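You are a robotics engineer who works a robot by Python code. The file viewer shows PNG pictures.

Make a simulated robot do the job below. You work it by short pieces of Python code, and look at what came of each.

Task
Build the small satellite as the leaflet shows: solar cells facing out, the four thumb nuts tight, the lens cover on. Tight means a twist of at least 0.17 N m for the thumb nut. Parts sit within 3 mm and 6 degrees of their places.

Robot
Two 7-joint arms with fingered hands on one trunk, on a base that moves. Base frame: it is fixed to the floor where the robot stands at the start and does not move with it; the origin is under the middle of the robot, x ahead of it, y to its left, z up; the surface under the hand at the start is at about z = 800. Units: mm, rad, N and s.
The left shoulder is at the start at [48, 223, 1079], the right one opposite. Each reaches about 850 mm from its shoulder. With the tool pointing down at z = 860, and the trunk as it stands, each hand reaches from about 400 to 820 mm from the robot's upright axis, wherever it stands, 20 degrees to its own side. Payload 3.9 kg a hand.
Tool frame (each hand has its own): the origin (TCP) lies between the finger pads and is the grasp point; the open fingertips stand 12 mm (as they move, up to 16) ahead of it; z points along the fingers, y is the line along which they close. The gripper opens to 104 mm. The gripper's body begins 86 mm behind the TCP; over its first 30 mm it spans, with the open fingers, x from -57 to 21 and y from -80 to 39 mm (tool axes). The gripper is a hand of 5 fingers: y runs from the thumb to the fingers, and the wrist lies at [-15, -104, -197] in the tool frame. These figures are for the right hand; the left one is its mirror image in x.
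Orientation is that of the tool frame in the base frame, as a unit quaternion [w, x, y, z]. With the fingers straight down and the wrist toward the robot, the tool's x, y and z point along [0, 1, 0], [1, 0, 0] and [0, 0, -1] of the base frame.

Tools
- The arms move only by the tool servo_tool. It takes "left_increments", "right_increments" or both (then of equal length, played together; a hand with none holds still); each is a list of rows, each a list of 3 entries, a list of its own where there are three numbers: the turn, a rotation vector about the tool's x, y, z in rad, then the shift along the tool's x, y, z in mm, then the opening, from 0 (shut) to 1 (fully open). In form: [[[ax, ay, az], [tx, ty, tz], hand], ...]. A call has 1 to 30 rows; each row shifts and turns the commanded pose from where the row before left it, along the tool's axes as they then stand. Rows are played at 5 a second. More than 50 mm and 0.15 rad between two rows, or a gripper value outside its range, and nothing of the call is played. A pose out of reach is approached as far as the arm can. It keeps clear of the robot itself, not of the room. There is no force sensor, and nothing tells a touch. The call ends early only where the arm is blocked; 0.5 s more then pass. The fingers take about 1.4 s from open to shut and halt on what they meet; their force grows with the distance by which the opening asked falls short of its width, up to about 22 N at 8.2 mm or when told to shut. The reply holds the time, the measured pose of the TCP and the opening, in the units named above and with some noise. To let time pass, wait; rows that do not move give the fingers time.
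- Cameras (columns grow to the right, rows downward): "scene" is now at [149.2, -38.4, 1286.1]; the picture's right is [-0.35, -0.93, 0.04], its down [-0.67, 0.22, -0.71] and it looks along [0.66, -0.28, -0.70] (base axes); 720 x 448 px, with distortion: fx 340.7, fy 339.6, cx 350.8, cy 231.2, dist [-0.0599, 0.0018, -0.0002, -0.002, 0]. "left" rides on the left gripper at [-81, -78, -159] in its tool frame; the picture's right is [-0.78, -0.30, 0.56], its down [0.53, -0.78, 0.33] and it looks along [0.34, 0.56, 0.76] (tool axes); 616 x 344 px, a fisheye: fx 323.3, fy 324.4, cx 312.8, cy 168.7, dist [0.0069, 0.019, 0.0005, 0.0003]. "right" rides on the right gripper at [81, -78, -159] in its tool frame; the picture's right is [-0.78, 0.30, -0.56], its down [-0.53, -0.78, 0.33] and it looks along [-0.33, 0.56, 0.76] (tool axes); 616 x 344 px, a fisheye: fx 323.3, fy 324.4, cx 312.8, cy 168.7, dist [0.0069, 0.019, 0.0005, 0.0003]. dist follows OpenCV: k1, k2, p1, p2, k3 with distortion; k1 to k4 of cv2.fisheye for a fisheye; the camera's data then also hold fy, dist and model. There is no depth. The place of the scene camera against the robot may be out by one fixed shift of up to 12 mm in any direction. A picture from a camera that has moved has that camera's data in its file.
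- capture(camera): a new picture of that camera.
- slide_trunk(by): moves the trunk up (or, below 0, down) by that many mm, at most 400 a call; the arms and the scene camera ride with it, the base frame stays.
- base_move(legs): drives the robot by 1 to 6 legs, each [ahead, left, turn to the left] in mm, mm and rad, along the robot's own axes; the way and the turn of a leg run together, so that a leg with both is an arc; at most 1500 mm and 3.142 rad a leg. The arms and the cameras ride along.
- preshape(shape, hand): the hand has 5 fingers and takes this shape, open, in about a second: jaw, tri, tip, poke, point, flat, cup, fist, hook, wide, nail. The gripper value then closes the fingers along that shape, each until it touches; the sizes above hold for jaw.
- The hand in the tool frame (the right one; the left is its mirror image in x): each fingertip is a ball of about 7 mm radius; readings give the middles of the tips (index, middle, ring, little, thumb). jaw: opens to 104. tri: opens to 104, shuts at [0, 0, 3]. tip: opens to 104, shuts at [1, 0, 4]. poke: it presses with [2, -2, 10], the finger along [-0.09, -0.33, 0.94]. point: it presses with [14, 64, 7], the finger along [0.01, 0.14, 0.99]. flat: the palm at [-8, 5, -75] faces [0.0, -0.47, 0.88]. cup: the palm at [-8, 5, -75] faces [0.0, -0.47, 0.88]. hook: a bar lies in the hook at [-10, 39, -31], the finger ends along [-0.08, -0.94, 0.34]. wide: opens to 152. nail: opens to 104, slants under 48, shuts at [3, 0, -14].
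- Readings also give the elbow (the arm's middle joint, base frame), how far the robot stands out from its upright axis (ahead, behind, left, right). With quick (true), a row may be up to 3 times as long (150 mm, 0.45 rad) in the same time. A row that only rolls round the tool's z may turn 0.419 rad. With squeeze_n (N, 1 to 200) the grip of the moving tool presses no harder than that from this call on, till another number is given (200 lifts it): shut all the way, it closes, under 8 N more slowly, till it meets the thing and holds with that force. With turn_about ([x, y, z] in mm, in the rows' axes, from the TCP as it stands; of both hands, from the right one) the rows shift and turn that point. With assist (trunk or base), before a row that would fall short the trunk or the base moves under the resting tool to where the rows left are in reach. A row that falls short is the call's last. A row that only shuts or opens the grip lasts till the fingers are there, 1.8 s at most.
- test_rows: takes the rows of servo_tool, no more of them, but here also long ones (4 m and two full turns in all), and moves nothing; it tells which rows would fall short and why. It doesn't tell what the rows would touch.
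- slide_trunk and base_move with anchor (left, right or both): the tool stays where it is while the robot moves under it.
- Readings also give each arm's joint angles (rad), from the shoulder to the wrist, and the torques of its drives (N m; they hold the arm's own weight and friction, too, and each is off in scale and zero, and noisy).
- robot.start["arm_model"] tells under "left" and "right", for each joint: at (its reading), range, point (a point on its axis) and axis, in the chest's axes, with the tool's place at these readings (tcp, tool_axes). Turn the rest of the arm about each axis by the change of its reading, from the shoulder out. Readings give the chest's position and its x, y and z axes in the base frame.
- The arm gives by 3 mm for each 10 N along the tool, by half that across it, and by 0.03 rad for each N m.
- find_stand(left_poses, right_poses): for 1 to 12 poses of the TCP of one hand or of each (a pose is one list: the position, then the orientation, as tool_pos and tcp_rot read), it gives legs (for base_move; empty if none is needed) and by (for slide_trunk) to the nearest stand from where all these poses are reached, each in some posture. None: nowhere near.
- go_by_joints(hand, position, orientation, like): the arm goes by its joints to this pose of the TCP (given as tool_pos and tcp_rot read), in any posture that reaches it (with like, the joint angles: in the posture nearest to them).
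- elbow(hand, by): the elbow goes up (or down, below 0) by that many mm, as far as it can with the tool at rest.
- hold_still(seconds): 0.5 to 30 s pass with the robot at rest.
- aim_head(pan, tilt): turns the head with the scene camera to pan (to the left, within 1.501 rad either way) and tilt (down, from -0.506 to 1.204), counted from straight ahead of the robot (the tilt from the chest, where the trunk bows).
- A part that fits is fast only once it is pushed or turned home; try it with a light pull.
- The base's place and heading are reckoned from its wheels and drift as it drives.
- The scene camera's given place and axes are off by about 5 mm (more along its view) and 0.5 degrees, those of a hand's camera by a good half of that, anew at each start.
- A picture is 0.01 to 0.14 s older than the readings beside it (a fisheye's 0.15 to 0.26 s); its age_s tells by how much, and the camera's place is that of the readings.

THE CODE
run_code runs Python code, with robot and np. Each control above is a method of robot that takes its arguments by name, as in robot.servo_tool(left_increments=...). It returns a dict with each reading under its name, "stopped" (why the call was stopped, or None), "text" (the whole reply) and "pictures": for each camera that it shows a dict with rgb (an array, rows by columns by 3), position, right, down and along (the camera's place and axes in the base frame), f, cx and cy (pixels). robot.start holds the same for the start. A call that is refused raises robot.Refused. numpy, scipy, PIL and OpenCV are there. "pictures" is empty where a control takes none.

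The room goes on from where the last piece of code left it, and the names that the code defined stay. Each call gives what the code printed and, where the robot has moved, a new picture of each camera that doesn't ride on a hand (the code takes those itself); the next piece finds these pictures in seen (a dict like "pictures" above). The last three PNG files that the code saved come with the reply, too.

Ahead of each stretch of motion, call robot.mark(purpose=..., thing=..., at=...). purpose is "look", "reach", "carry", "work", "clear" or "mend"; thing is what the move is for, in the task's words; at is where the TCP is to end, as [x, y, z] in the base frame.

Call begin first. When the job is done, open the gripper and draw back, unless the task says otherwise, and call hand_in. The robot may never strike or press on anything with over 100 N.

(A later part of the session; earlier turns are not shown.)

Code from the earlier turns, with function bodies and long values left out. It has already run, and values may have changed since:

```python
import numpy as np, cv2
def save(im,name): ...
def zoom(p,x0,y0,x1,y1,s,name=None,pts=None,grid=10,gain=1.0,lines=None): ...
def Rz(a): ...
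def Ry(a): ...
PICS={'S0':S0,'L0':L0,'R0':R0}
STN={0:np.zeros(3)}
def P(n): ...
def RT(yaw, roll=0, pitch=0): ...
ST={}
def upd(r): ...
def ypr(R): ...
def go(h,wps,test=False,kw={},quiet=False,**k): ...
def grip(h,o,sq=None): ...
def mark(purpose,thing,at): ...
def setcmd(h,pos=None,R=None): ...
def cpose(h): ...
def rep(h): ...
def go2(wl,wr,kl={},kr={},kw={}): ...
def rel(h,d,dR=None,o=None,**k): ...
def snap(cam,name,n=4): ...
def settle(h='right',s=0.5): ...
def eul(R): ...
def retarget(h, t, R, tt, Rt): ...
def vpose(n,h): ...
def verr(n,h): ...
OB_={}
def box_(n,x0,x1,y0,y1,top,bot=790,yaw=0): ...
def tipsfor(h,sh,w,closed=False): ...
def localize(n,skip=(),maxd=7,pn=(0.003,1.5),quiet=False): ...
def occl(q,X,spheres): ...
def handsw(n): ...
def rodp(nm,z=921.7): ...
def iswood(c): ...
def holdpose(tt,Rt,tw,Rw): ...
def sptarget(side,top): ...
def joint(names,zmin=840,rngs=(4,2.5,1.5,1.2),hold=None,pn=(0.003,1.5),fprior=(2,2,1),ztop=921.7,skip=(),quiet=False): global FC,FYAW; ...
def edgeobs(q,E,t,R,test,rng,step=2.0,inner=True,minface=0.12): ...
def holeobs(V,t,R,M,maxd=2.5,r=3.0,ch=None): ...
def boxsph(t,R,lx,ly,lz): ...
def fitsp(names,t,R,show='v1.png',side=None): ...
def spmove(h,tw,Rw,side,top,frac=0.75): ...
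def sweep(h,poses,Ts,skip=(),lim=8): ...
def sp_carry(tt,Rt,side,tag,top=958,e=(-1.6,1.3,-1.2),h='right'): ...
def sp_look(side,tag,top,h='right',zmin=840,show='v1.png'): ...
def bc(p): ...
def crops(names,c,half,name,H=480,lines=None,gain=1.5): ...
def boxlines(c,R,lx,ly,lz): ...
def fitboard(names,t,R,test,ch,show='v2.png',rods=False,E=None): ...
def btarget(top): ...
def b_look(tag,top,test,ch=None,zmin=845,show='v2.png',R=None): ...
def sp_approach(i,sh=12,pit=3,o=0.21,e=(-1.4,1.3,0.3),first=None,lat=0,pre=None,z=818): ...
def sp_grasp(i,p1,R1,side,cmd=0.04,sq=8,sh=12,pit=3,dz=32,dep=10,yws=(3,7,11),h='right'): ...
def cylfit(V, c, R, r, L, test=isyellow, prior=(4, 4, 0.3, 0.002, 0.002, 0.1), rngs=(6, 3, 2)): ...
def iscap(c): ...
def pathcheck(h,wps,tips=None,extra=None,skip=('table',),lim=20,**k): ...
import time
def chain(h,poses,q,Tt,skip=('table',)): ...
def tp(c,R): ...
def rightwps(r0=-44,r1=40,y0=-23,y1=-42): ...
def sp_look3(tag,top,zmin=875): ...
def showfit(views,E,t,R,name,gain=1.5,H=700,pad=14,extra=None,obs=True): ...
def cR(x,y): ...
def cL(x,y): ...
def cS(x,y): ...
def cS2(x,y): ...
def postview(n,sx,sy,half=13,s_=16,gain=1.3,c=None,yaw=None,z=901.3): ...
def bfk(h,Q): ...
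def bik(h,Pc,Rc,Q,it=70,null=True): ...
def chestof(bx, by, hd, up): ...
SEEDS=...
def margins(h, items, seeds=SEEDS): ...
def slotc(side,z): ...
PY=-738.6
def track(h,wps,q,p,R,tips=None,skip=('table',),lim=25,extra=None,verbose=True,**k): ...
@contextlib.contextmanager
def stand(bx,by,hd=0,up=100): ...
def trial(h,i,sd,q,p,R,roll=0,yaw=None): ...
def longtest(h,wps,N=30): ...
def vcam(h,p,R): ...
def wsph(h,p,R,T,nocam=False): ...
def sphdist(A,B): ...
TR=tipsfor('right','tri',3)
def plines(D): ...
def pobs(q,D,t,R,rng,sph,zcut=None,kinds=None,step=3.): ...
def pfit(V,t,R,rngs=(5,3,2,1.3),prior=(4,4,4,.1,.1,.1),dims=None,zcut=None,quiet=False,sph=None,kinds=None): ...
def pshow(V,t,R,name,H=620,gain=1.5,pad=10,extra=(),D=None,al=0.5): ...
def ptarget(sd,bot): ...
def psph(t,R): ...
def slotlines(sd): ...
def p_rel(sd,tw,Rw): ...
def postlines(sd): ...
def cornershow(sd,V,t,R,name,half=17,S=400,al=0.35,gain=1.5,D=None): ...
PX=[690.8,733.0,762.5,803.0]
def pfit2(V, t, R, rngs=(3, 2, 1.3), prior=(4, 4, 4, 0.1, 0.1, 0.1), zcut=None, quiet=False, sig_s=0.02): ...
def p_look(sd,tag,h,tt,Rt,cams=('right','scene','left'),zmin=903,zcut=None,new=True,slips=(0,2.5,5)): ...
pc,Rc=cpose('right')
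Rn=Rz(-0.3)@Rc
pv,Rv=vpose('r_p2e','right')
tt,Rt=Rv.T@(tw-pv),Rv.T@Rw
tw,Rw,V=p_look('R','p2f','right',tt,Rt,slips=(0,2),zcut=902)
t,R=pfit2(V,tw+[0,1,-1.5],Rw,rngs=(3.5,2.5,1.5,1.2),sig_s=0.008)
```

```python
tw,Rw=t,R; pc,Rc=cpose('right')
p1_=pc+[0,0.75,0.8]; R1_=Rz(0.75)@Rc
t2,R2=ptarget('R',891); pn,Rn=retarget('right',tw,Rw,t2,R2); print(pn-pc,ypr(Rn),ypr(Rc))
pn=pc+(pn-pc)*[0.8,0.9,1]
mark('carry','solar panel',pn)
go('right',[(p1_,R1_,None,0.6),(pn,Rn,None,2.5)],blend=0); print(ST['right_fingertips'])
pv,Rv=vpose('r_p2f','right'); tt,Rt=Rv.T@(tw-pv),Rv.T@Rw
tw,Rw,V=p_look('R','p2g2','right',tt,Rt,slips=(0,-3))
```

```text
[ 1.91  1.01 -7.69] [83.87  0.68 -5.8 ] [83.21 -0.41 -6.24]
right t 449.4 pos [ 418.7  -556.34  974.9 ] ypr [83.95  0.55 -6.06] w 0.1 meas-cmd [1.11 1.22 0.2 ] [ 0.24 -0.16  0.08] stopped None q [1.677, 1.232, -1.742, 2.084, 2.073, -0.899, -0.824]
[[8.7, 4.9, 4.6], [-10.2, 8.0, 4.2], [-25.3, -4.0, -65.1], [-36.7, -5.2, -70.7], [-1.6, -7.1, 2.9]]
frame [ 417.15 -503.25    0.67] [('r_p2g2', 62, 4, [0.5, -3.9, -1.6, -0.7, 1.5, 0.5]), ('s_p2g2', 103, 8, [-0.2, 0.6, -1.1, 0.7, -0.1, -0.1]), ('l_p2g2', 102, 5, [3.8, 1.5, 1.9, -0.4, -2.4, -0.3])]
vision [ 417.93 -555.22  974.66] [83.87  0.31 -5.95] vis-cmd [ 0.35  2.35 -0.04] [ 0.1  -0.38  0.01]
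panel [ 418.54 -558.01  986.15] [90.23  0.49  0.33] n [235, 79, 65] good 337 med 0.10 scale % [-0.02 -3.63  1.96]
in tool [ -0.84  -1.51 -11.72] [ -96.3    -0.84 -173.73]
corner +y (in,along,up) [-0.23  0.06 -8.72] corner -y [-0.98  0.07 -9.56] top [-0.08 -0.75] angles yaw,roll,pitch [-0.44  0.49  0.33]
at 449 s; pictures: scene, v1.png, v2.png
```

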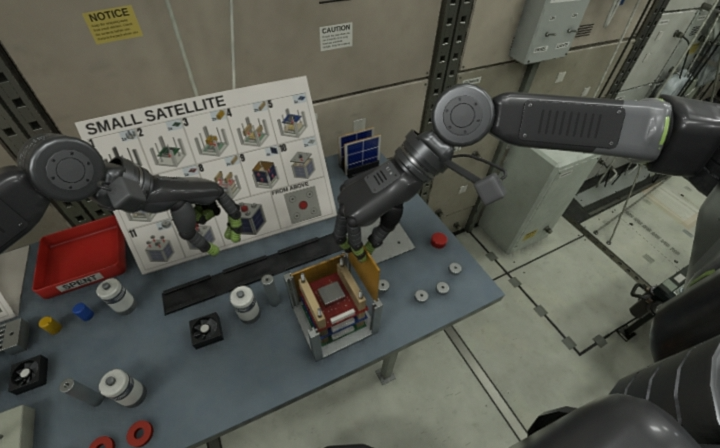

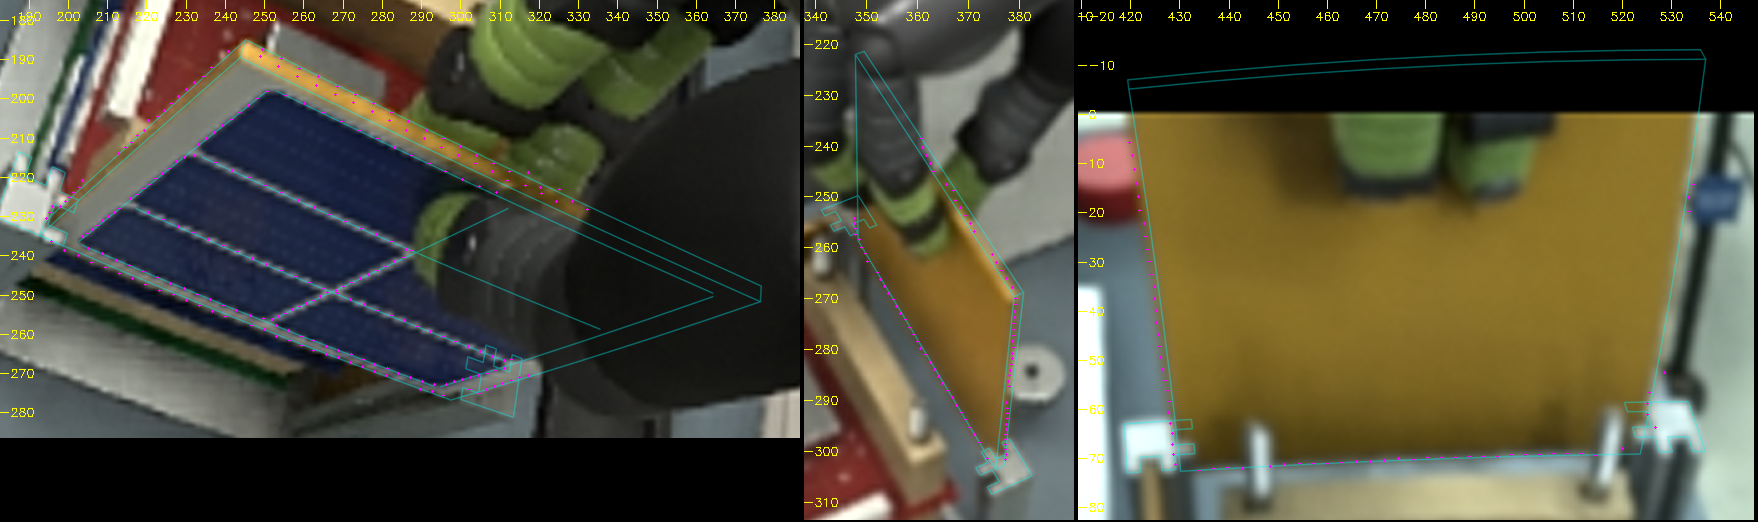

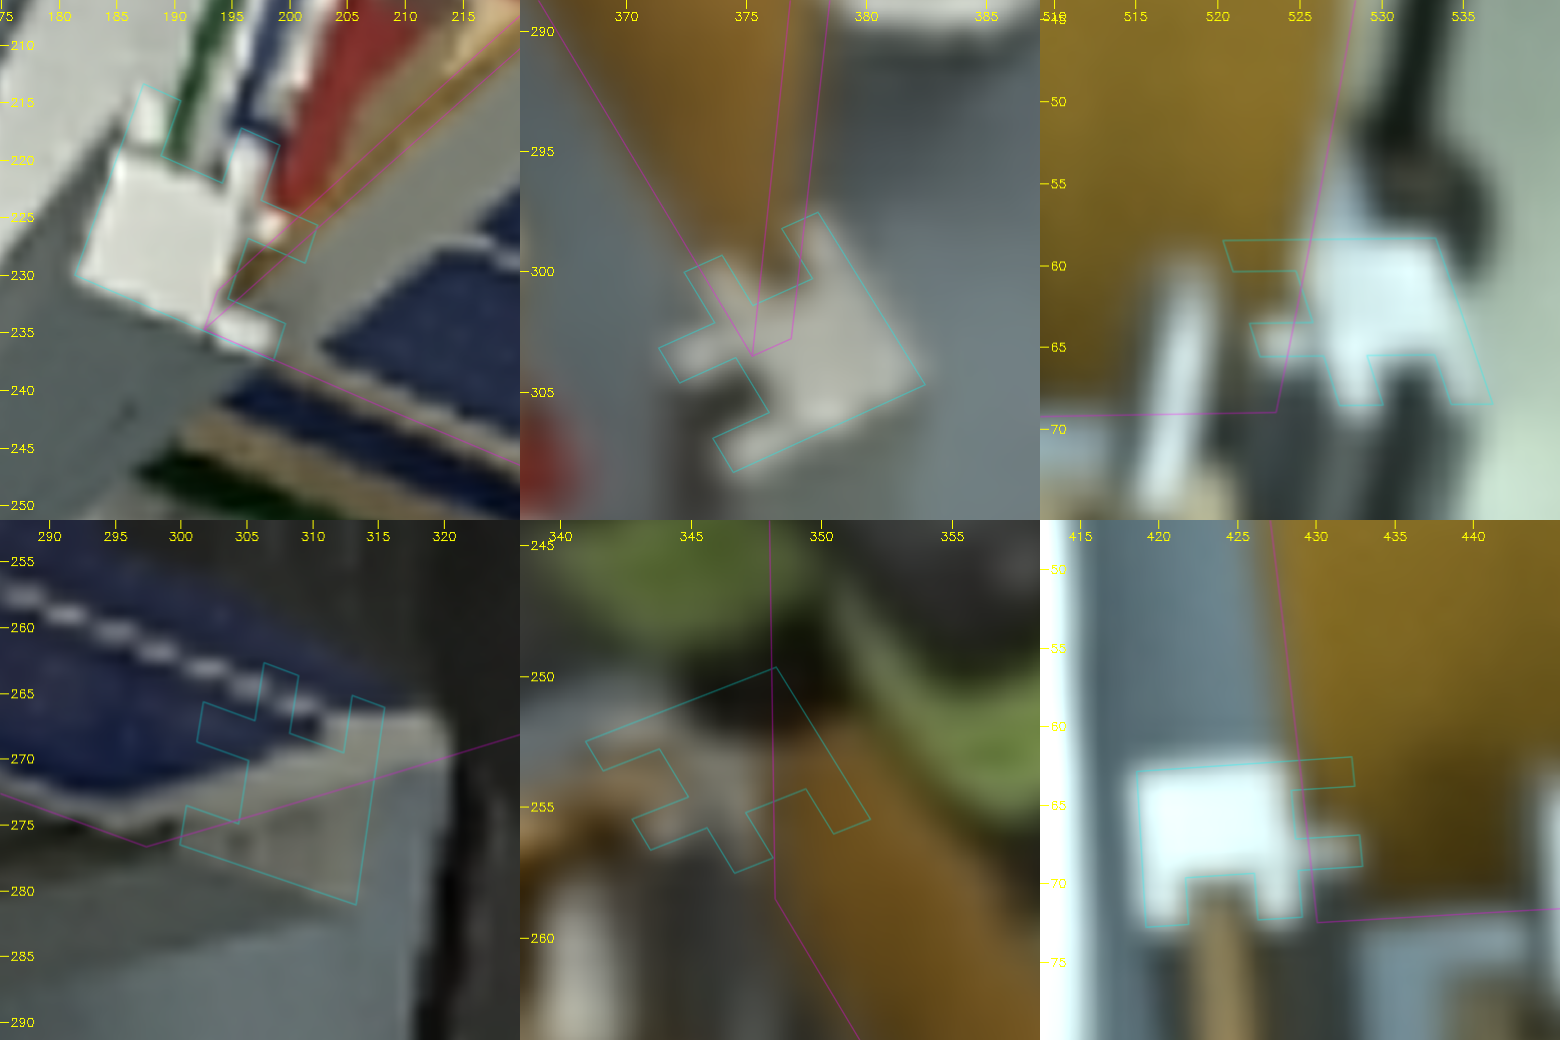

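```python
pc,Rc=cpose('right'); mark('carry','solar panel',pc+[0,0,-60])
go('right',[(pc+[-0.5,-0.3,-60],Rz(0.2)@Rc,None,11)])
grip('right',0.13,200)
pc,Rc=cpose('right'); mark('clear','solar panel',pc+[0,-40,50])
go('right',[(pc+[0,0,28],None,0.13,20),(pc+[0,-45,55],None,0.13,24)],blend=10)
ns=['r_p2h','s_p2h','l_p2h']
for c,n in zip(('right','scene','left'),ns): snap(c,n)
joint(ns,zmin=903); V=[P(n) for n in ns]; verr('r_p2h','right')
t5,R5=pfit(V,*ptarget('R',806),rngs=(4,2.5,1.3),prior=(2,2,5,.02,.02,.02),zcut=860); p_rel('R',t5,R5)
pshow(V,t5,R5,'v1.png',extra=postlines('R'),al=0.3)
```

```text
right t 451.3 pos [ 417.   -556.44  913.9 ] ypr [83.95  0.66 -6.05] w 0.1 meas-cmd [-0.09  1.42 -0.8 ] [ 0.24 -0.04 -0.12] stopped None q [1.593, 1.208, -1.841, 2.054, 2.032, -0.77, -0.916]
right t 452.8 pos [ 417.1  -556.44  914.4 ] ypr [83.95  0.66 -6.05] w 14.3 meas-cmd [ 0.01  1.42 -0.3 ] [ 0.24 -0.04 -0.12] stopped None q [1.595, 1.208, -1.84, 2.054, 2.032, -0.77, -0.916]
[[9.1, 13.9, 3.8], [-8.1, 14.0, 3.7], [-24.2, -6.6, -58.2], [-37.5, -7.3, -64.1], [0.3, -15.0, 2.6]]
right t 454.7 pos [ 416.7  -600.44  969.  ] ypr [83.95  0.66 -6.05] w 14.3 meas-cmd [-0.38  2.42 -0.7 ] [ 0.24 -0.04 -0.12] stopped None q [1.67, 1.328, -1.737, 2.033, 2.147, -0.979, -0.976]
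frame [ 417.1  -503.41    0.67] [('r_p2h', 91, 6, [1.4, -3.9, -3.7, -2.2, 2.5, -0.6]), ('s_p2h', 98, 9, [-0.1, 1.5, -0.6, 1.2, -0.3, 0.1]), ('l_p2h', 110, 8, [2.2, 3.8, 1.7, 0.1, -2.2, -0.5])]
vision [ 416.64 -599.38  968.7 ] [83.89  0.36 -6.03] vis-cmd [-0.45  3.48 -1.  ] [ 0.19 -0.35 -0.17]
panel [ 418.57 -556.68  898.41] [90.54 -0.19  0.12] n [164, 52, 39] good 207 med 0.11 
corner +y (in,along,up) [  1.34  -1.15 -97.05] corner -y [  1.1   -1.15 -96.73] top [ 1.41 -0.84] angles yaw,roll,pitch [-0.14 -0.19  0.12]
at 455 s; pictures: scene, v1.png
```

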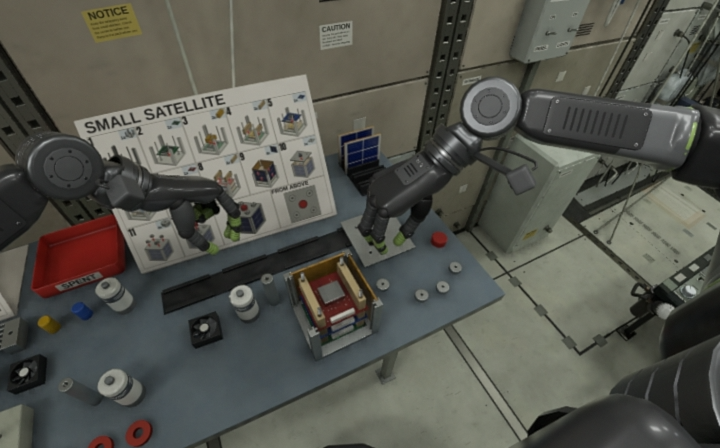

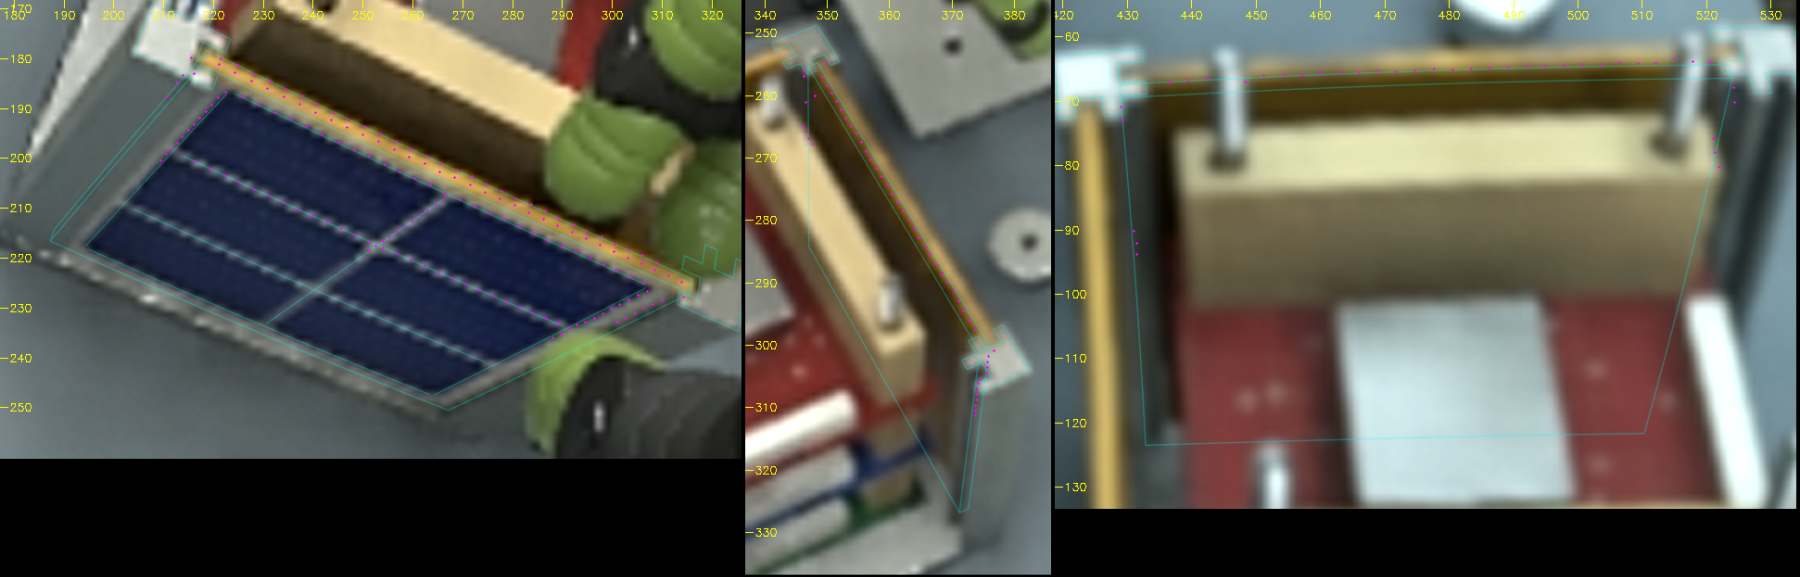

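```python
c=slotc('R',0); box_('panR',c[0]-49,c[0]+49,c[1]-1.5,c[1]+1.5,900)
t0=time.time(); res=[]
rollsL=(-24,-12,0); rollsR=(-12,0,12)
for st in [(bx,by,hd) for bx in (50,80,110) for by in (-570,-610,-650) for hd in (0,-10)]:
    S_=(*st,100)
    itL=[x for r_ in rollsL for x in [(S_,(PX[2],PY,886),RT(0,r_,-4)),(S_,(PX[2],PY,930),RT(0,r_,-4)),(S_,slotc('L',915),RT(-87,r_,-5)),(S_,slotc('L',995),RT(-87,r_,-5))]]
    sc,_=margins('left',itL,SEEDS[:4]); mL=sc.reshape(-1,4).min(1)
    itR=[x for r_ in rollsR for x in [(S_,(PX[3],PY,886),RT(0,r_,-4)),(S_,(PX[3],PY,930),RT(0,r_,-4)),(S_,slotc('N',900),RT(-4,r_,-5)),(S_,slotc('N',995),RT(-4,r_,-5))]]
    sc,_=margins('right',itR,SEEDS[:4]); mR=sc.reshape(-1,4)
    print(st,'left',mL,'right pick',mR[:,:2].min(1),'N',mR[:,2:].min(1))
print(time.time()-t0)
```

```text
(50, -570, 0) left [-0.17 -0.39 -0.55] right pick [0.35 0.43 0.43] N [0.19 0.29 0.2 ]
(50, -570, -10) left [ 0.29 -0.03 -0.11] right pick [-0.13 -0.11 -0.12] N [0.12 0.23 0.29]
(50, -610, 0) left [-0.06 -0.17 -0.34] right pick [0.09 0.35 0.4 ] N [0.11 0.21 0.33]
(50, -610, -10) left [ 0.47  0.34 -0.02] right pick [-0.15 -0.14 -0.12] N [0.03 0.14 0.26]
(50, -650, 0) left [ 0.21 -0.03 -0.16] right pick [-0.04  0.09  0.32] N [0.04 0.13 0.24]
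(50, -650, -10) left [0.61 0.49 0.34] right pick [-0.18 -0.16 -0.14] N [-0.18  0.04  0.15]
(80, -570, 0) left [-0.13 -0.25 -0.28] right pick [0.65 0.73 0.79] N [0.13 0.23 0.15]
(80, -570, -10) left [ 0.43  0.29 -0.01] right pick [-0.01  0.17  0.16] N [0.07 0.17 0.22]
(80, -610, 0) left [ 0.23  0.04 -0.27] right pick [0.55 0.65 0.73] N [0.06 0.18 0.27]
(80, -610, -10) left [0.48 0.34 0.2 ] right pick [-0.04 -0.01  0.09] N [-0.03  0.1   0.21]
(80, -650, 0) left [0.39 0.26 0.07] right pick [0.44 0.55 0.64] N [-0.03  0.09  0.18]
(80, -650, -10) left [0.51 0.38 0.24] right pick [-0.07 -0.04 -0.02] N [-0.26  0.    0.1 ]
(110, -570, 0) left [ 0.2   0.03 -0.74] right pick [0.76 0.84 0.9 ] N [0.07 0.17 0.1 ]
(110, -570, -10) left [0.34 0.21 0.07] right pick [0.44 0.52 0.59] N [0.01 0.13 0.16]
(110, -610, 0) left [0.35 0.23 0.04] right pick [0.67 0.76 0.83] N [0.   0.1  0.19]
(110, -610, -10) left [0.36 0.23 0.09] right pick [0.34 0.44 0.52] N [-0.12  0.05  0.15]
(110, -650, 0) left [0.48 0.37 0.24] right pick [0.56 0.67 0.75] N [-0.12  0.03  0.13]
(110, -650, -10) left [0.4  0.27 0.14] right pick [0.21 0.34 0.43] N [-0.35 -0.12  0.05]
4.44674277305603
at 455 s; pictures: none, as the robot has not moved
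```

```python
bx,by,bh=ST['robot x, y, heading']; print(bx,by,bh)
mark('reach','solar panel',[PX[2],PY,886])
upd(robot.base_move(legs=[[92-bx,-625-by,0]])); print(ST['stopped'],ST['robot x, y, heading'],ST['chest position'])
STN[3]=STN[2].copy(); CUR=3; setcmd('left'); setcmd('right')
upd(robot.aim_head(pan=0.08,tilt=0.9)); rep('left'); rep('right')
ns=['r_q0','s_q0','l_q0']
for c,n in zip(('right','scene','left'),ns): snap(c,n)
for n in ns: localize(n,maxd=12,pn=(0.01,6))
print(STN)
```

```text
59.2 -367.2 0.003
None [92.8, -624.0, 0.003] [75.7, -624.8, 1184.6]
left t 458.7 pos [ 568.6  -626.04  962.2 ] ypr [-61.52 -14.97  -0.11] w 22.1 meas-cmd [ 0.  -0.2 -0.1] [0. 0. 0.] stopped None q [1.388, 0.518, -1.365, 1.571, 1.663, -1.025, -0.035]
right t 458.7 pos [ 451.11 -854.44  968.7 ] ypr [84.07  0.65 -5.94] w 14.3 meas-cmd [ 0.1 -0.1  0. ] [0. 0. 0.] stopped None q [1.67, 1.328, -1.737, 2.033, 2.147, -0.977, -0.976]
r_q0 loc 6 med 0.12 [-3.01 -4.13 -2.58  0.55 -0.15  1.31] bad {'tube2'}
s_q0 loc 11 med 0.07 [-0.91 -1.76 -1.   -0.08 -2.   -0.53] bad {'tube1'}
l_q0 loc 8 med 0.10 [-0.4   2.44  2.16  0.83 -2.86  0.27] bad set()
{0: array([0., 0., 0.]), 1: array([-0.6 , -1.54,  0.  ]), 2: array([-0.6 , -1.54,  0.  ]), 3: array([-0.6 , -1.54,  0.  ])}
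at 459 s; pictures: scene
```

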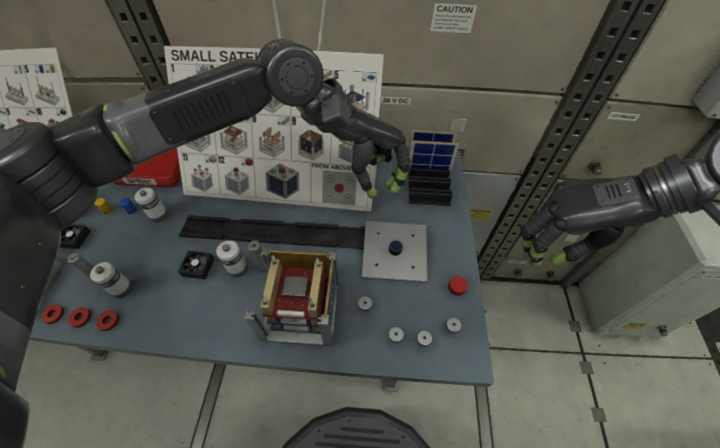

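```python
STN[3]=STN[3]+[0,-1.5,0]
for n in ns: localize(n)
eL=np.array([0.5,-0.5,-0.5])
Rp=RT(2,-20,-4); pp=np.array([PX[2]-0.5,PY,896.8-15.5])-Rp@[0,0,3.4]-eL
pc,Rc=cpose('left')
wl=[(np.array([690,-715,965.]),RT(-15,-19,-4),0.14,32),(pp+[-3,0,55],Rp,0.12,26),(pp+[0,0,31],Rp,0.12,18)]
wr=[(np.array([440,-672,950.]),RT(90),0.13,30)]
TT=tipsfor('left','tri',12)
s_=track('left',wl+[(pp,Rp)],np.array(ST['left_joint angles']),pc,Rc,tips=TT,skip=('table','panel3'),w=0.145,lim=30)
Rs=RT(-87,-20,-5)
s_=track('left',[(pp+[0,0,40],Rp),(pp+[-60,10,80],RT(-8,-20,-4)),(np.array([540,-500,1003.]),RT(-60,-20,-5)),(slotc('L',1003)+[8,12,0],Rs),(slotc('L',995),Rs)],*s_,skip=('table','panel3'),w=0.14,lim=30)
s_=track('left',[(slotc('L',917),Rs)],*s_,lim=15)
pathcheck('right',wr,lim=30)
RHp=wsph('right',wr[0][0],wr[0][1],TR)
for p_,R_ in ((pc,Rc),(pp,Rp),(np.array([620,-620,985.]),RT(-30,-20,-5)),(np.array([540,-500,1003.]),RT(-60,-20,-5))): print(sphdist(wsph('left',p_,R_,TT),RHp))
```

```text
r_q0 loc 6 med 0.14 [-0.04 -2.48 -2.26  1.17  0.54  0.47] bad {'tube2'}
s_q0 loc 11 med 0.06 [-1.01 -0.94 -1.06  0.32 -0.42 -0.19] bad {'tube1'}
l_q0 loc 8 med 0.12 [-1.22  0.81  2.18  0.27 -1.09  0.23] bad set()
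13 rows; margin (0.31, 2) err 0.0 elbow [ 429. -447. 1100.] q [ 1.35 -0.09 -1.51  0.76  0.83 -0.8   1.25] {'panel4': (3.5, 'middle')}
16 rows; margin (0.32, 2) err 0.0 elbow [ 270. -114. 1131.] q [ 1.27  1.11 -1.2   1.97  2.16 -1.3  -0.62] {'panel4': (8.3, 'middle')}
4 rows; margin (0.55, 4) err 0.0 elbow [ 265. -117. 1107.] q [ 1.12  1.09 -1.27  1.92  2.07 -1.19 -0.75] {'spL': (2.8, 'middletip'), 'rodFL': (10.1, 'middle')}
8 rows; margin 0.38 err 0.0 end elbow [  365. -1057.  1204.] q [ 1.72  0.76 -1.82  2.1   1.77 -0.76 -0.35] {}
73.89796162164103
97.50895398427468
102.41701024419038
123.65244291680412
at 459 s; pictures: none, as the robot has not moved
```

```python
mark('reach','solar panel',pp)
go2(wl,wr,kl=dict(w=0.145)); settle('left'); print(ST['left_fingertips'])
ns=['l_p3a','s_p3a','r_p3a']
for c,n in zip(('left','scene','right'),ns): snap(c,n)
joint(ns[1:],zmin=903); localize(ns[0]); e_=verr(ns[0],'left'); V=[P(n) for n in ns[:2]]; best=None
for x_,a in ((762.5,-1.7),(768,1.7)):
    t,R=pfit(V,np.array([x_,PY,897]),Ry(a),rngs=(4,2.5,1.3),prior=(2,2,0.7,.01,.03,.02),zcut=830)
    if best is None or pfit.n>best[0]: best=(pfit.n,t,R)
t,R=pfit(V,best[1],best[2],rngs=(2,1.3),prior=(2,2,0.7,.01,.03,.02),zcut=830)
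pshow(V,t,R,'v1.png',al=0.4)
pv,Rv=vpose(ns[0],'left'); print([pv+Rv@np.array(ST['left_fingertips'][i]) for i in (0,1,4)])
```

```text
left t 461.6 pos [ 761.81 -738.73  915.1 ] ypr [  1.71 -19.94  -4.31] w 12.2 meas-cmd [ 0.59 -1.78 -0.89] [ 0.06 -0.29 -0.18] stopped None q [1.381, -0.063, -1.468, 0.822, 0.827, -0.855, 1.244]
right t 461.6 pos [ 440.51 -673.04  951.9 ] ypr [89.77  0.   -0.11] w 14.3 meas-cmd [ 0.51 -1.04  1.9 ] [ 0.11  0.   -0.23] stopped None q [1.705, 0.77, -1.813, 2.103, 1.751, -0.761, -0.34]
left t 462.1 pos [ 761.91 -738.53  915.4 ] ypr [  1.71 -19.94  -4.31] w 12.2 meas-cmd [ 0.69 -1.58 -0.59] [ 0.06 -0.29 -0.18] stopped None q [1.381, -0.063, -1.468, 0.822, 0.827, -0.855, 1.244]
[[-8.3, 13.1, 3.9], [9.4, 13.3, 3.6], [25.2, -7.1, -55.2], [36.2, -8.5, -61.6], [-0.2, -15.2, 3.1]]
frame [ 416.64 -503.19    0.91] [('s_p3a', 125, 7, [-1.9, -0.4, -1.8, 0.7, 0.2, -0.6]), ('r_p3a', 98, 7, [-1.5, -2.7, 0.0, 0.7, 1.9, -0.1])]
l_p3a no features
vision [ 761.91 -737.07  915.57] [  1.74 -19.94  -4.17] vis-cmd [ 0.69 -0.12 -0.42] [ 0.06 -0.15 -0.2 ]
panel [ 767.76 -738.4   896.74] [ 0.13  0.11 -0.26] n [80, 226] good 238 med 0.18 
panel [ 771.12 -738.79  894.78] [-0.07  0.05  2.07] n [138, 222] good 285 med 0.16 
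panel [ 771.15 -738.83  894.75] [-0.09  0.04  2.07] n [136, 222] good 287 med 0.15 
[array([ 775.52, -745.47,  915.64]), array([ 775.19, -728.73,  909.89]), array([ 747.03, -739.14,  911.69])]
at 462 s; pictures: scene, v1.png
```

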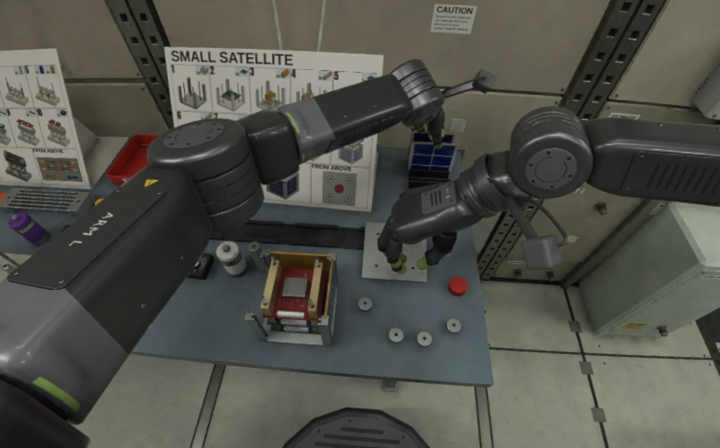

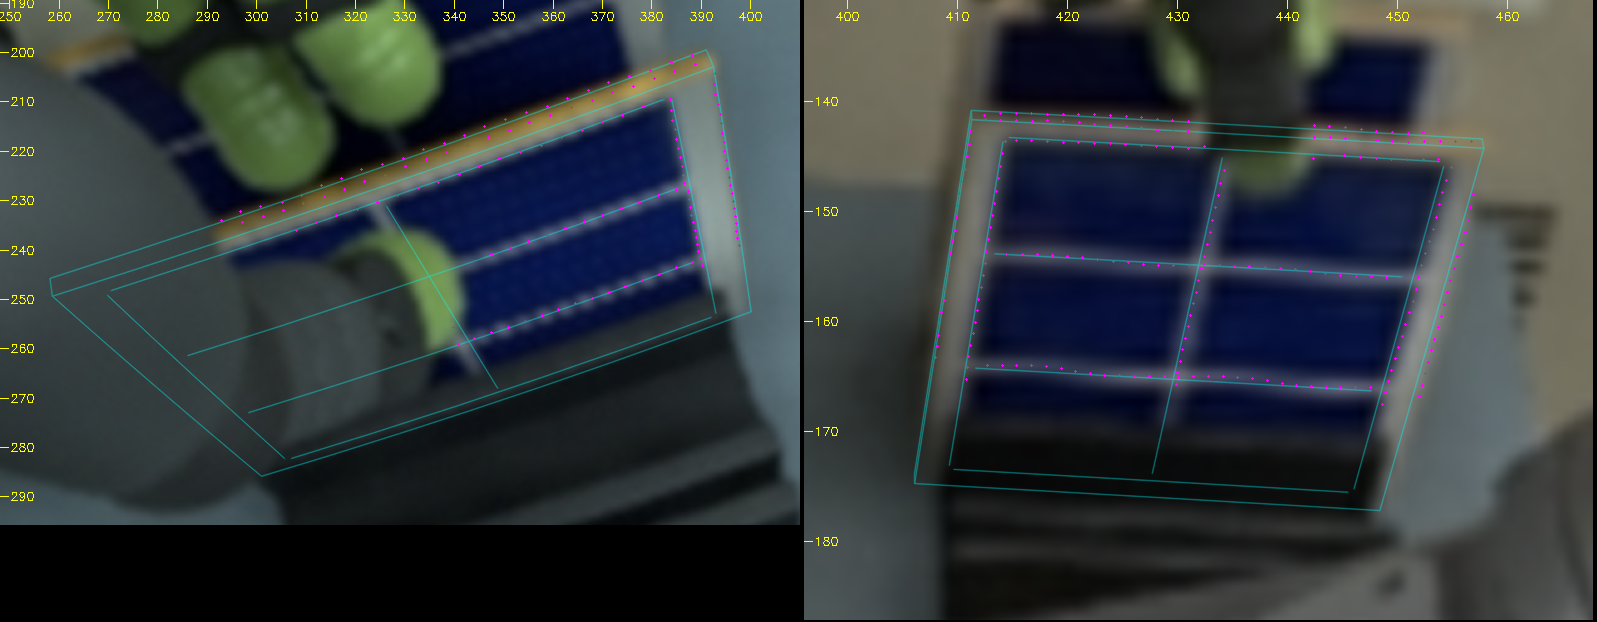

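```python
pc,Rc=cpose('left'); pp=pc+[7,0,-31]
go('left',[(pc+[7,0,-3],Rp,0.11,7),(pp,Rp,0.1,9)],blend=2)
grip('left',0.0,14)
pg,Rg=cpose('left'); snap('left','l_p3g')
mark('carry','solar panel',slotc('L',917))
go('left',[(pg+[-1,0,20],None,None,12),(pg+[-3,0,40],None,None,12)]); print(ST['left_fingertips'])
ns=['l_p3b','s_p3b']
for c,n in zip(('left','scene'),ns): snap(c,n)
OB_.pop('panel3')
localize(ns[1]); V=[P(n) for n in ns]; e_=verr(ns[0],'left'); best=None
for a in (-4,0,4,8):
  for yw in (-4,0,4):
    R_=Rz(yw)@Ry(a); t_=np.array([765,PY,921.5])+R_@[0,0,15.5]
    t_,R_=pfit(V[:1],t_,R_,prior=(3,3,1,.05,.1,.05),quiet=True)
    if best is None or pfit.n>best[0]: best=(pfit.n,t_,R_)
tw,Rw=pfit(V[:1],best[1],best[2],rngs=(3,2,1.3),prior=(3,3,0.5,.05,.1,.05)); pshow(V,tw,Rw,'v1.png',al=0.4)
pv,Rv=vpose(ns[0],'left'); tt,Rt=Rv.T@(tw-pv),Rv.T@Rw; print('in tool',tt,eul(Rt))
save(np.hstack([zoom(PICS[n],260,150,430,300,5,gain=1.8) for n in ('l_p3g','l_p3b')]),'v2.png')
```

```text
left t 463.9 pos [ 768.71 -738.23  883.3 ] ypr [  1.71 -19.94  -4.31] w 10.6 meas-cmd [ 0.49 -1.28 -1.69] [ 0.06 -0.29 -0.18] stopped None q [1.332, -0.113, -1.466, 0.696, 0.819, -0.777, 1.196]
left t 465.5 pos [ 768.71 -738.23  883.  ] ypr [  1.56 -19.86  -4.25] w 0.0 meas-cmd [ 0.49 -1.28 -1.99] [ 0.15 -0.23 -0.35] stopped None q [1.332, -0.113, -1.466, 0.696, 0.82, -0.777, 1.196]
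[[-8.1, 6.5, 4.0], [8.7, 7.4, 4.2], [25.5, -7.0, -62.1], [35.7, -7.6, -67.9], [0.0, -5.8, 3.0]]
left t 466.8 pos [ 763.91 -737.53  925.  ] ypr [  1.73 -19.86  -4.22] w 0.0 meas-cmd [-1.31 -0.58  0.01] [ 0.14 -0.2  -0.19] stopped None q [1.405, -0.063, -1.473, 0.82, 0.855, -0.864, 1.237]
[[-9.1, 6.9, 3.2], [7.1, 6.1, 4.1], [25.6, -5.0, -65.3], [36.8, -5.9, -70.3], [0.0, -5.8, 3.0]]
s_p3b loc 8 med 0.10 [ 0.18 -0.76 -0.78  0.09 -1.01  0.67] bad set()
vision [ 763.47 -737.55  924.85] [  1.72 -19.96  -4.29] vis-cmd [-1.75 -0.6  -0.14] [ 0.05 -0.27 -0.18]
panel [ 762.03 -737.82  940.34] [ 1.28 -1.87  0.49] n [230] good 221 med 0.10 
in tool [ -5.49  -0.36 -14.55] [ -88.14  -18.   -174.84]
at 467 s; pictures: scene, v1.png, v2.png
```

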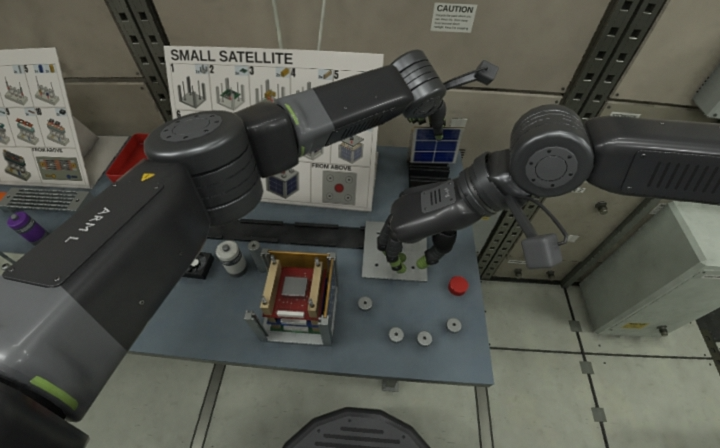

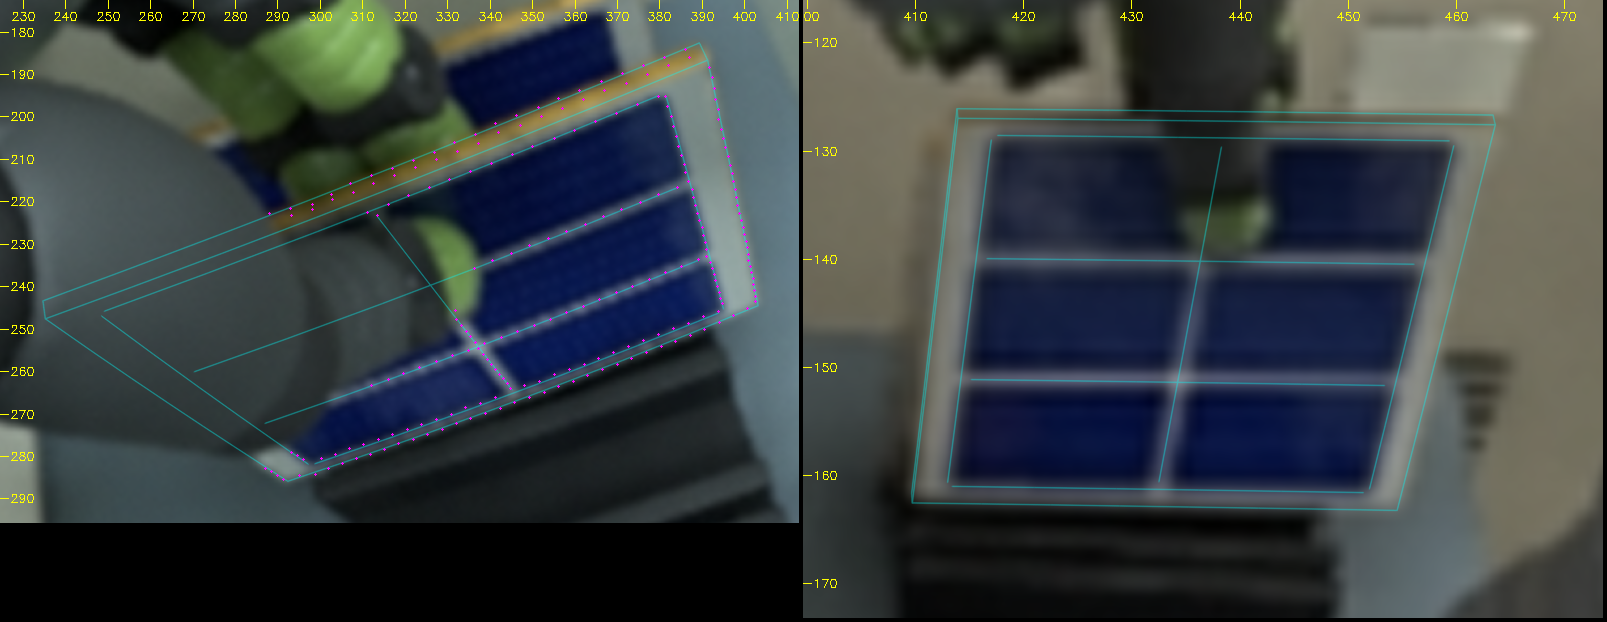

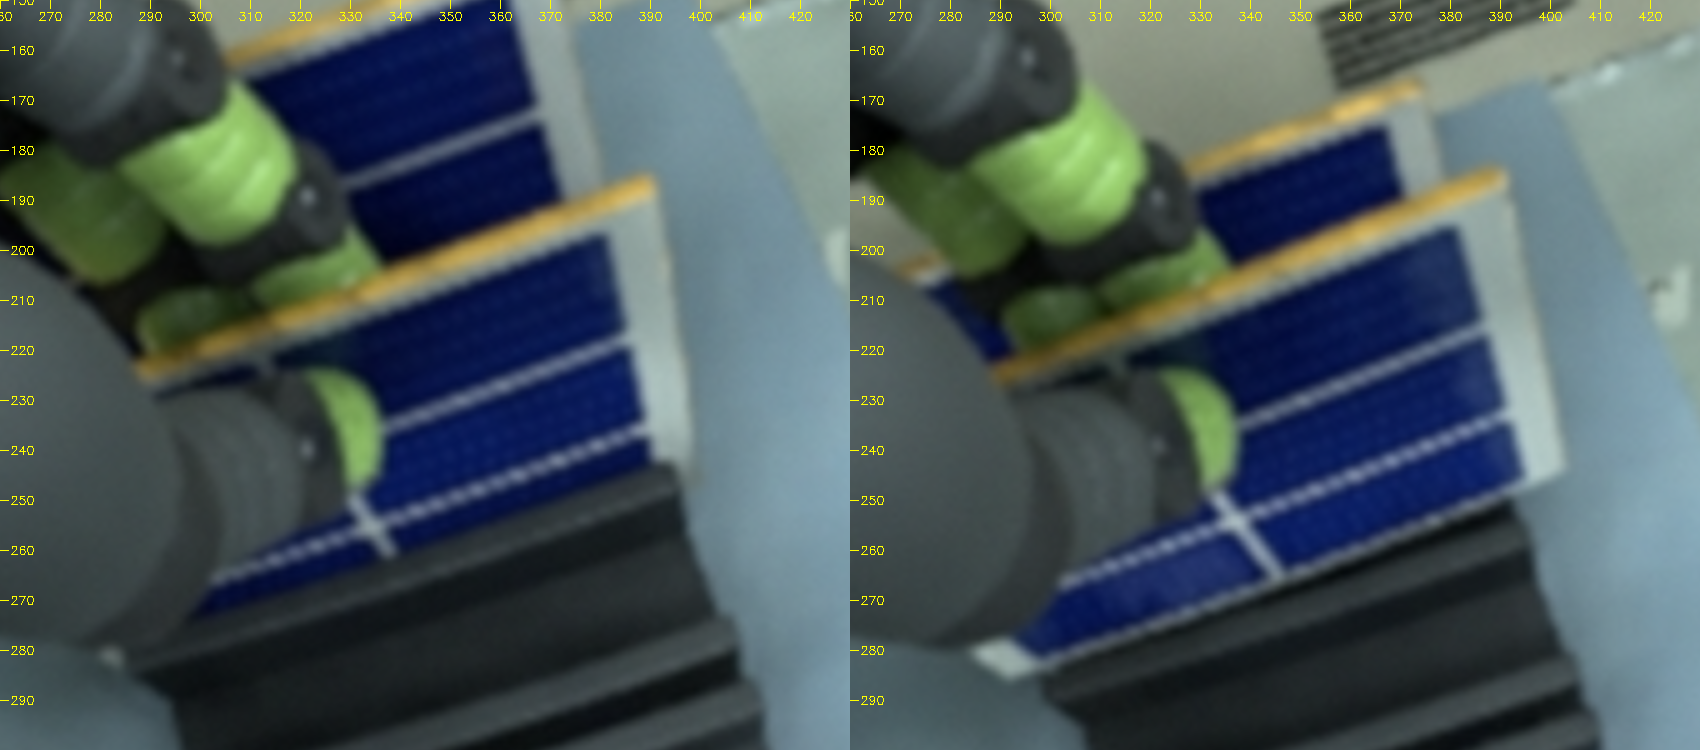

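```python
t2,R2=ptarget('L',910); p_,R_=holdpose(tt,Rt,t2,R2); eL=np.array([0.5,-0.5,-0.3]); p_=p_-eL; print(p_,ypr(R_))
pc,Rc=cpose('left'); yB=ypr(R_)
wps=[(pc+[-70,20,45],RT(-8,-20,-4),None,30),(np.array([540,-470,1000.]),RT(-68,-19,-4),None,42),(p_+[10,9,7],R_,None,30),(p_,R_,None,8)]
d=pathcheck('left',wps,extra=psph(tt,Rt),lim=20,w=0.14,blend=30)
if min(v[0] for v in d.values())>6:
    mark('carry','solar panel',p_-[0,0,75])
    go('left',wps,w=0.14,blend=30); settle('left')
    tw,Rw,V=p_look('L','p3c','left',tt,Rt,cams=('left','scene','right'))
```

```text
[ 416.04 -449.56  988.84] [-88.81 -18.09  -4.82]
18 rows; margin 0.36 err 0.0 end elbow [ 270. -115. 1128.] q [ 1.24  1.1  -1.18  1.98  2.13 -1.31 -0.65] {'rodFL': (0.4, 'held', [491.0, -457.0, 998.0]), 'spL': (15.7, 'held', [416.0, -450.0, 989.0]), 'postFL': (9.0, 'held', [416.0, -450.0, 989.0]), 'panB': (14.4, 'held', [416.0, -450.0, 989.0]), 'postNL': (9.0, 'held', [416.0, -450.0, 989.0]), 'rodNL': (16.3, 'held', [416.0, -450.0, 989.0])}
at 467 s; pictures: none, as the robot has not moved
```

```python
wps=[(pc+[-70,25,48],RT(-8,-20,-4),None,30),(np.array([555,-440,1008.]),RT(-72,-19,-4),None,42),(p_+[20,18,14],R_,None,30),(p_,R_,None,9)]
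d=pathcheck('left',wps,extra=psph(tt,Rt),lim=20,w=0.14,blend=30)
if min(v[0] for v in d.values())>6:
    mark('carry','solar panel',p_-[0,0,75])
    go('left',wps,w=0.14,blend=30); settle('left')
    tw,Rw,V=p_look('L','p3c','left',tt,Rt,cams=('left','scene','right'))
```

```text
20 rows; margin 0.36 err 0.0 end elbow [ 270. -115. 1126.] q [ 1.23  1.1  -1.16  1.98  2.13 -1.31 -0.64] {'postFL': (9.0, 'held', [416.0, -450.0, 989.0]), 'postNL': (9.0, 'held', [416.0, -450.0, 989.0]), 'panB': (14.4, 'held', [416.0, -450.0, 989.0]), 'rodNL': (16.3, 'held', [416.0, -450.0, 989.0]), 'rodFL': (16.1, 'held', [416.0, -450.0, 989.0]), 'spL': (15.7, 'held', [416.0, -450.0, 989.0])}
left t 472.1 pos [ 416.4  -451.24  986.9 ] ypr [-88.83 -18.14  -5.04] w 0.0 meas-cmd [ 0.36 -1.69 -1.94] [-0.21  0.05  0.06] stopped None q [1.215, 1.094, -1.169, 1.974, 2.121, -1.3, -0.654]
left t 472.6 pos [ 416.5  -451.14  987.  ] ypr [-88.83 -18.14  -5.04] w 0.0 meas-cmd [ 0.46 -1.59 -1.84] [-0.21  0.05  0.06] stopped None q [1.215, 1.094, -1.168, 1.974, 2.121, -1.3, -0.654]
frame [ 416.48 -503.16    0.88] [('l_p3c', 61, 4, [1.6, 3.0, 0.5, -0.1, -3.0, -0.5]), ('s_p3c', 92, 9, [-1.4, -0.8, -1.2, 0.3, -0.1, -0.1]), ('r_p3c', 83, 6, [8.5, -4.9, -1.6, -1.5, -0.7, -0.8])]
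vision [ 415.55 -453.86  985.29] [-88.77 -18.28  -4.94] vis-cmd [-0.49 -4.3  -3.55] [-0.12  0.19  0.08]
panel [ 414.2  -451.04 1002.17] [-87.2    1.05  -1.66] n [187, 89, 72] good 328 med 0.08 scale % [-0.71 -4.43  1.92]
in tool [ -6.52  -1.49 -15.8 ] [ -89.93  -19.4  -176.95]
corner +y (in,along,up) [3.58 0.3  7.82] corner -y [6.85 0.38 6.02] top [ 2.55 -1.48] angles yaw,roll,pitch [ 1.92  1.05 -1.66]
at 473 s; pictures: scene, v1.png, v2.png
```

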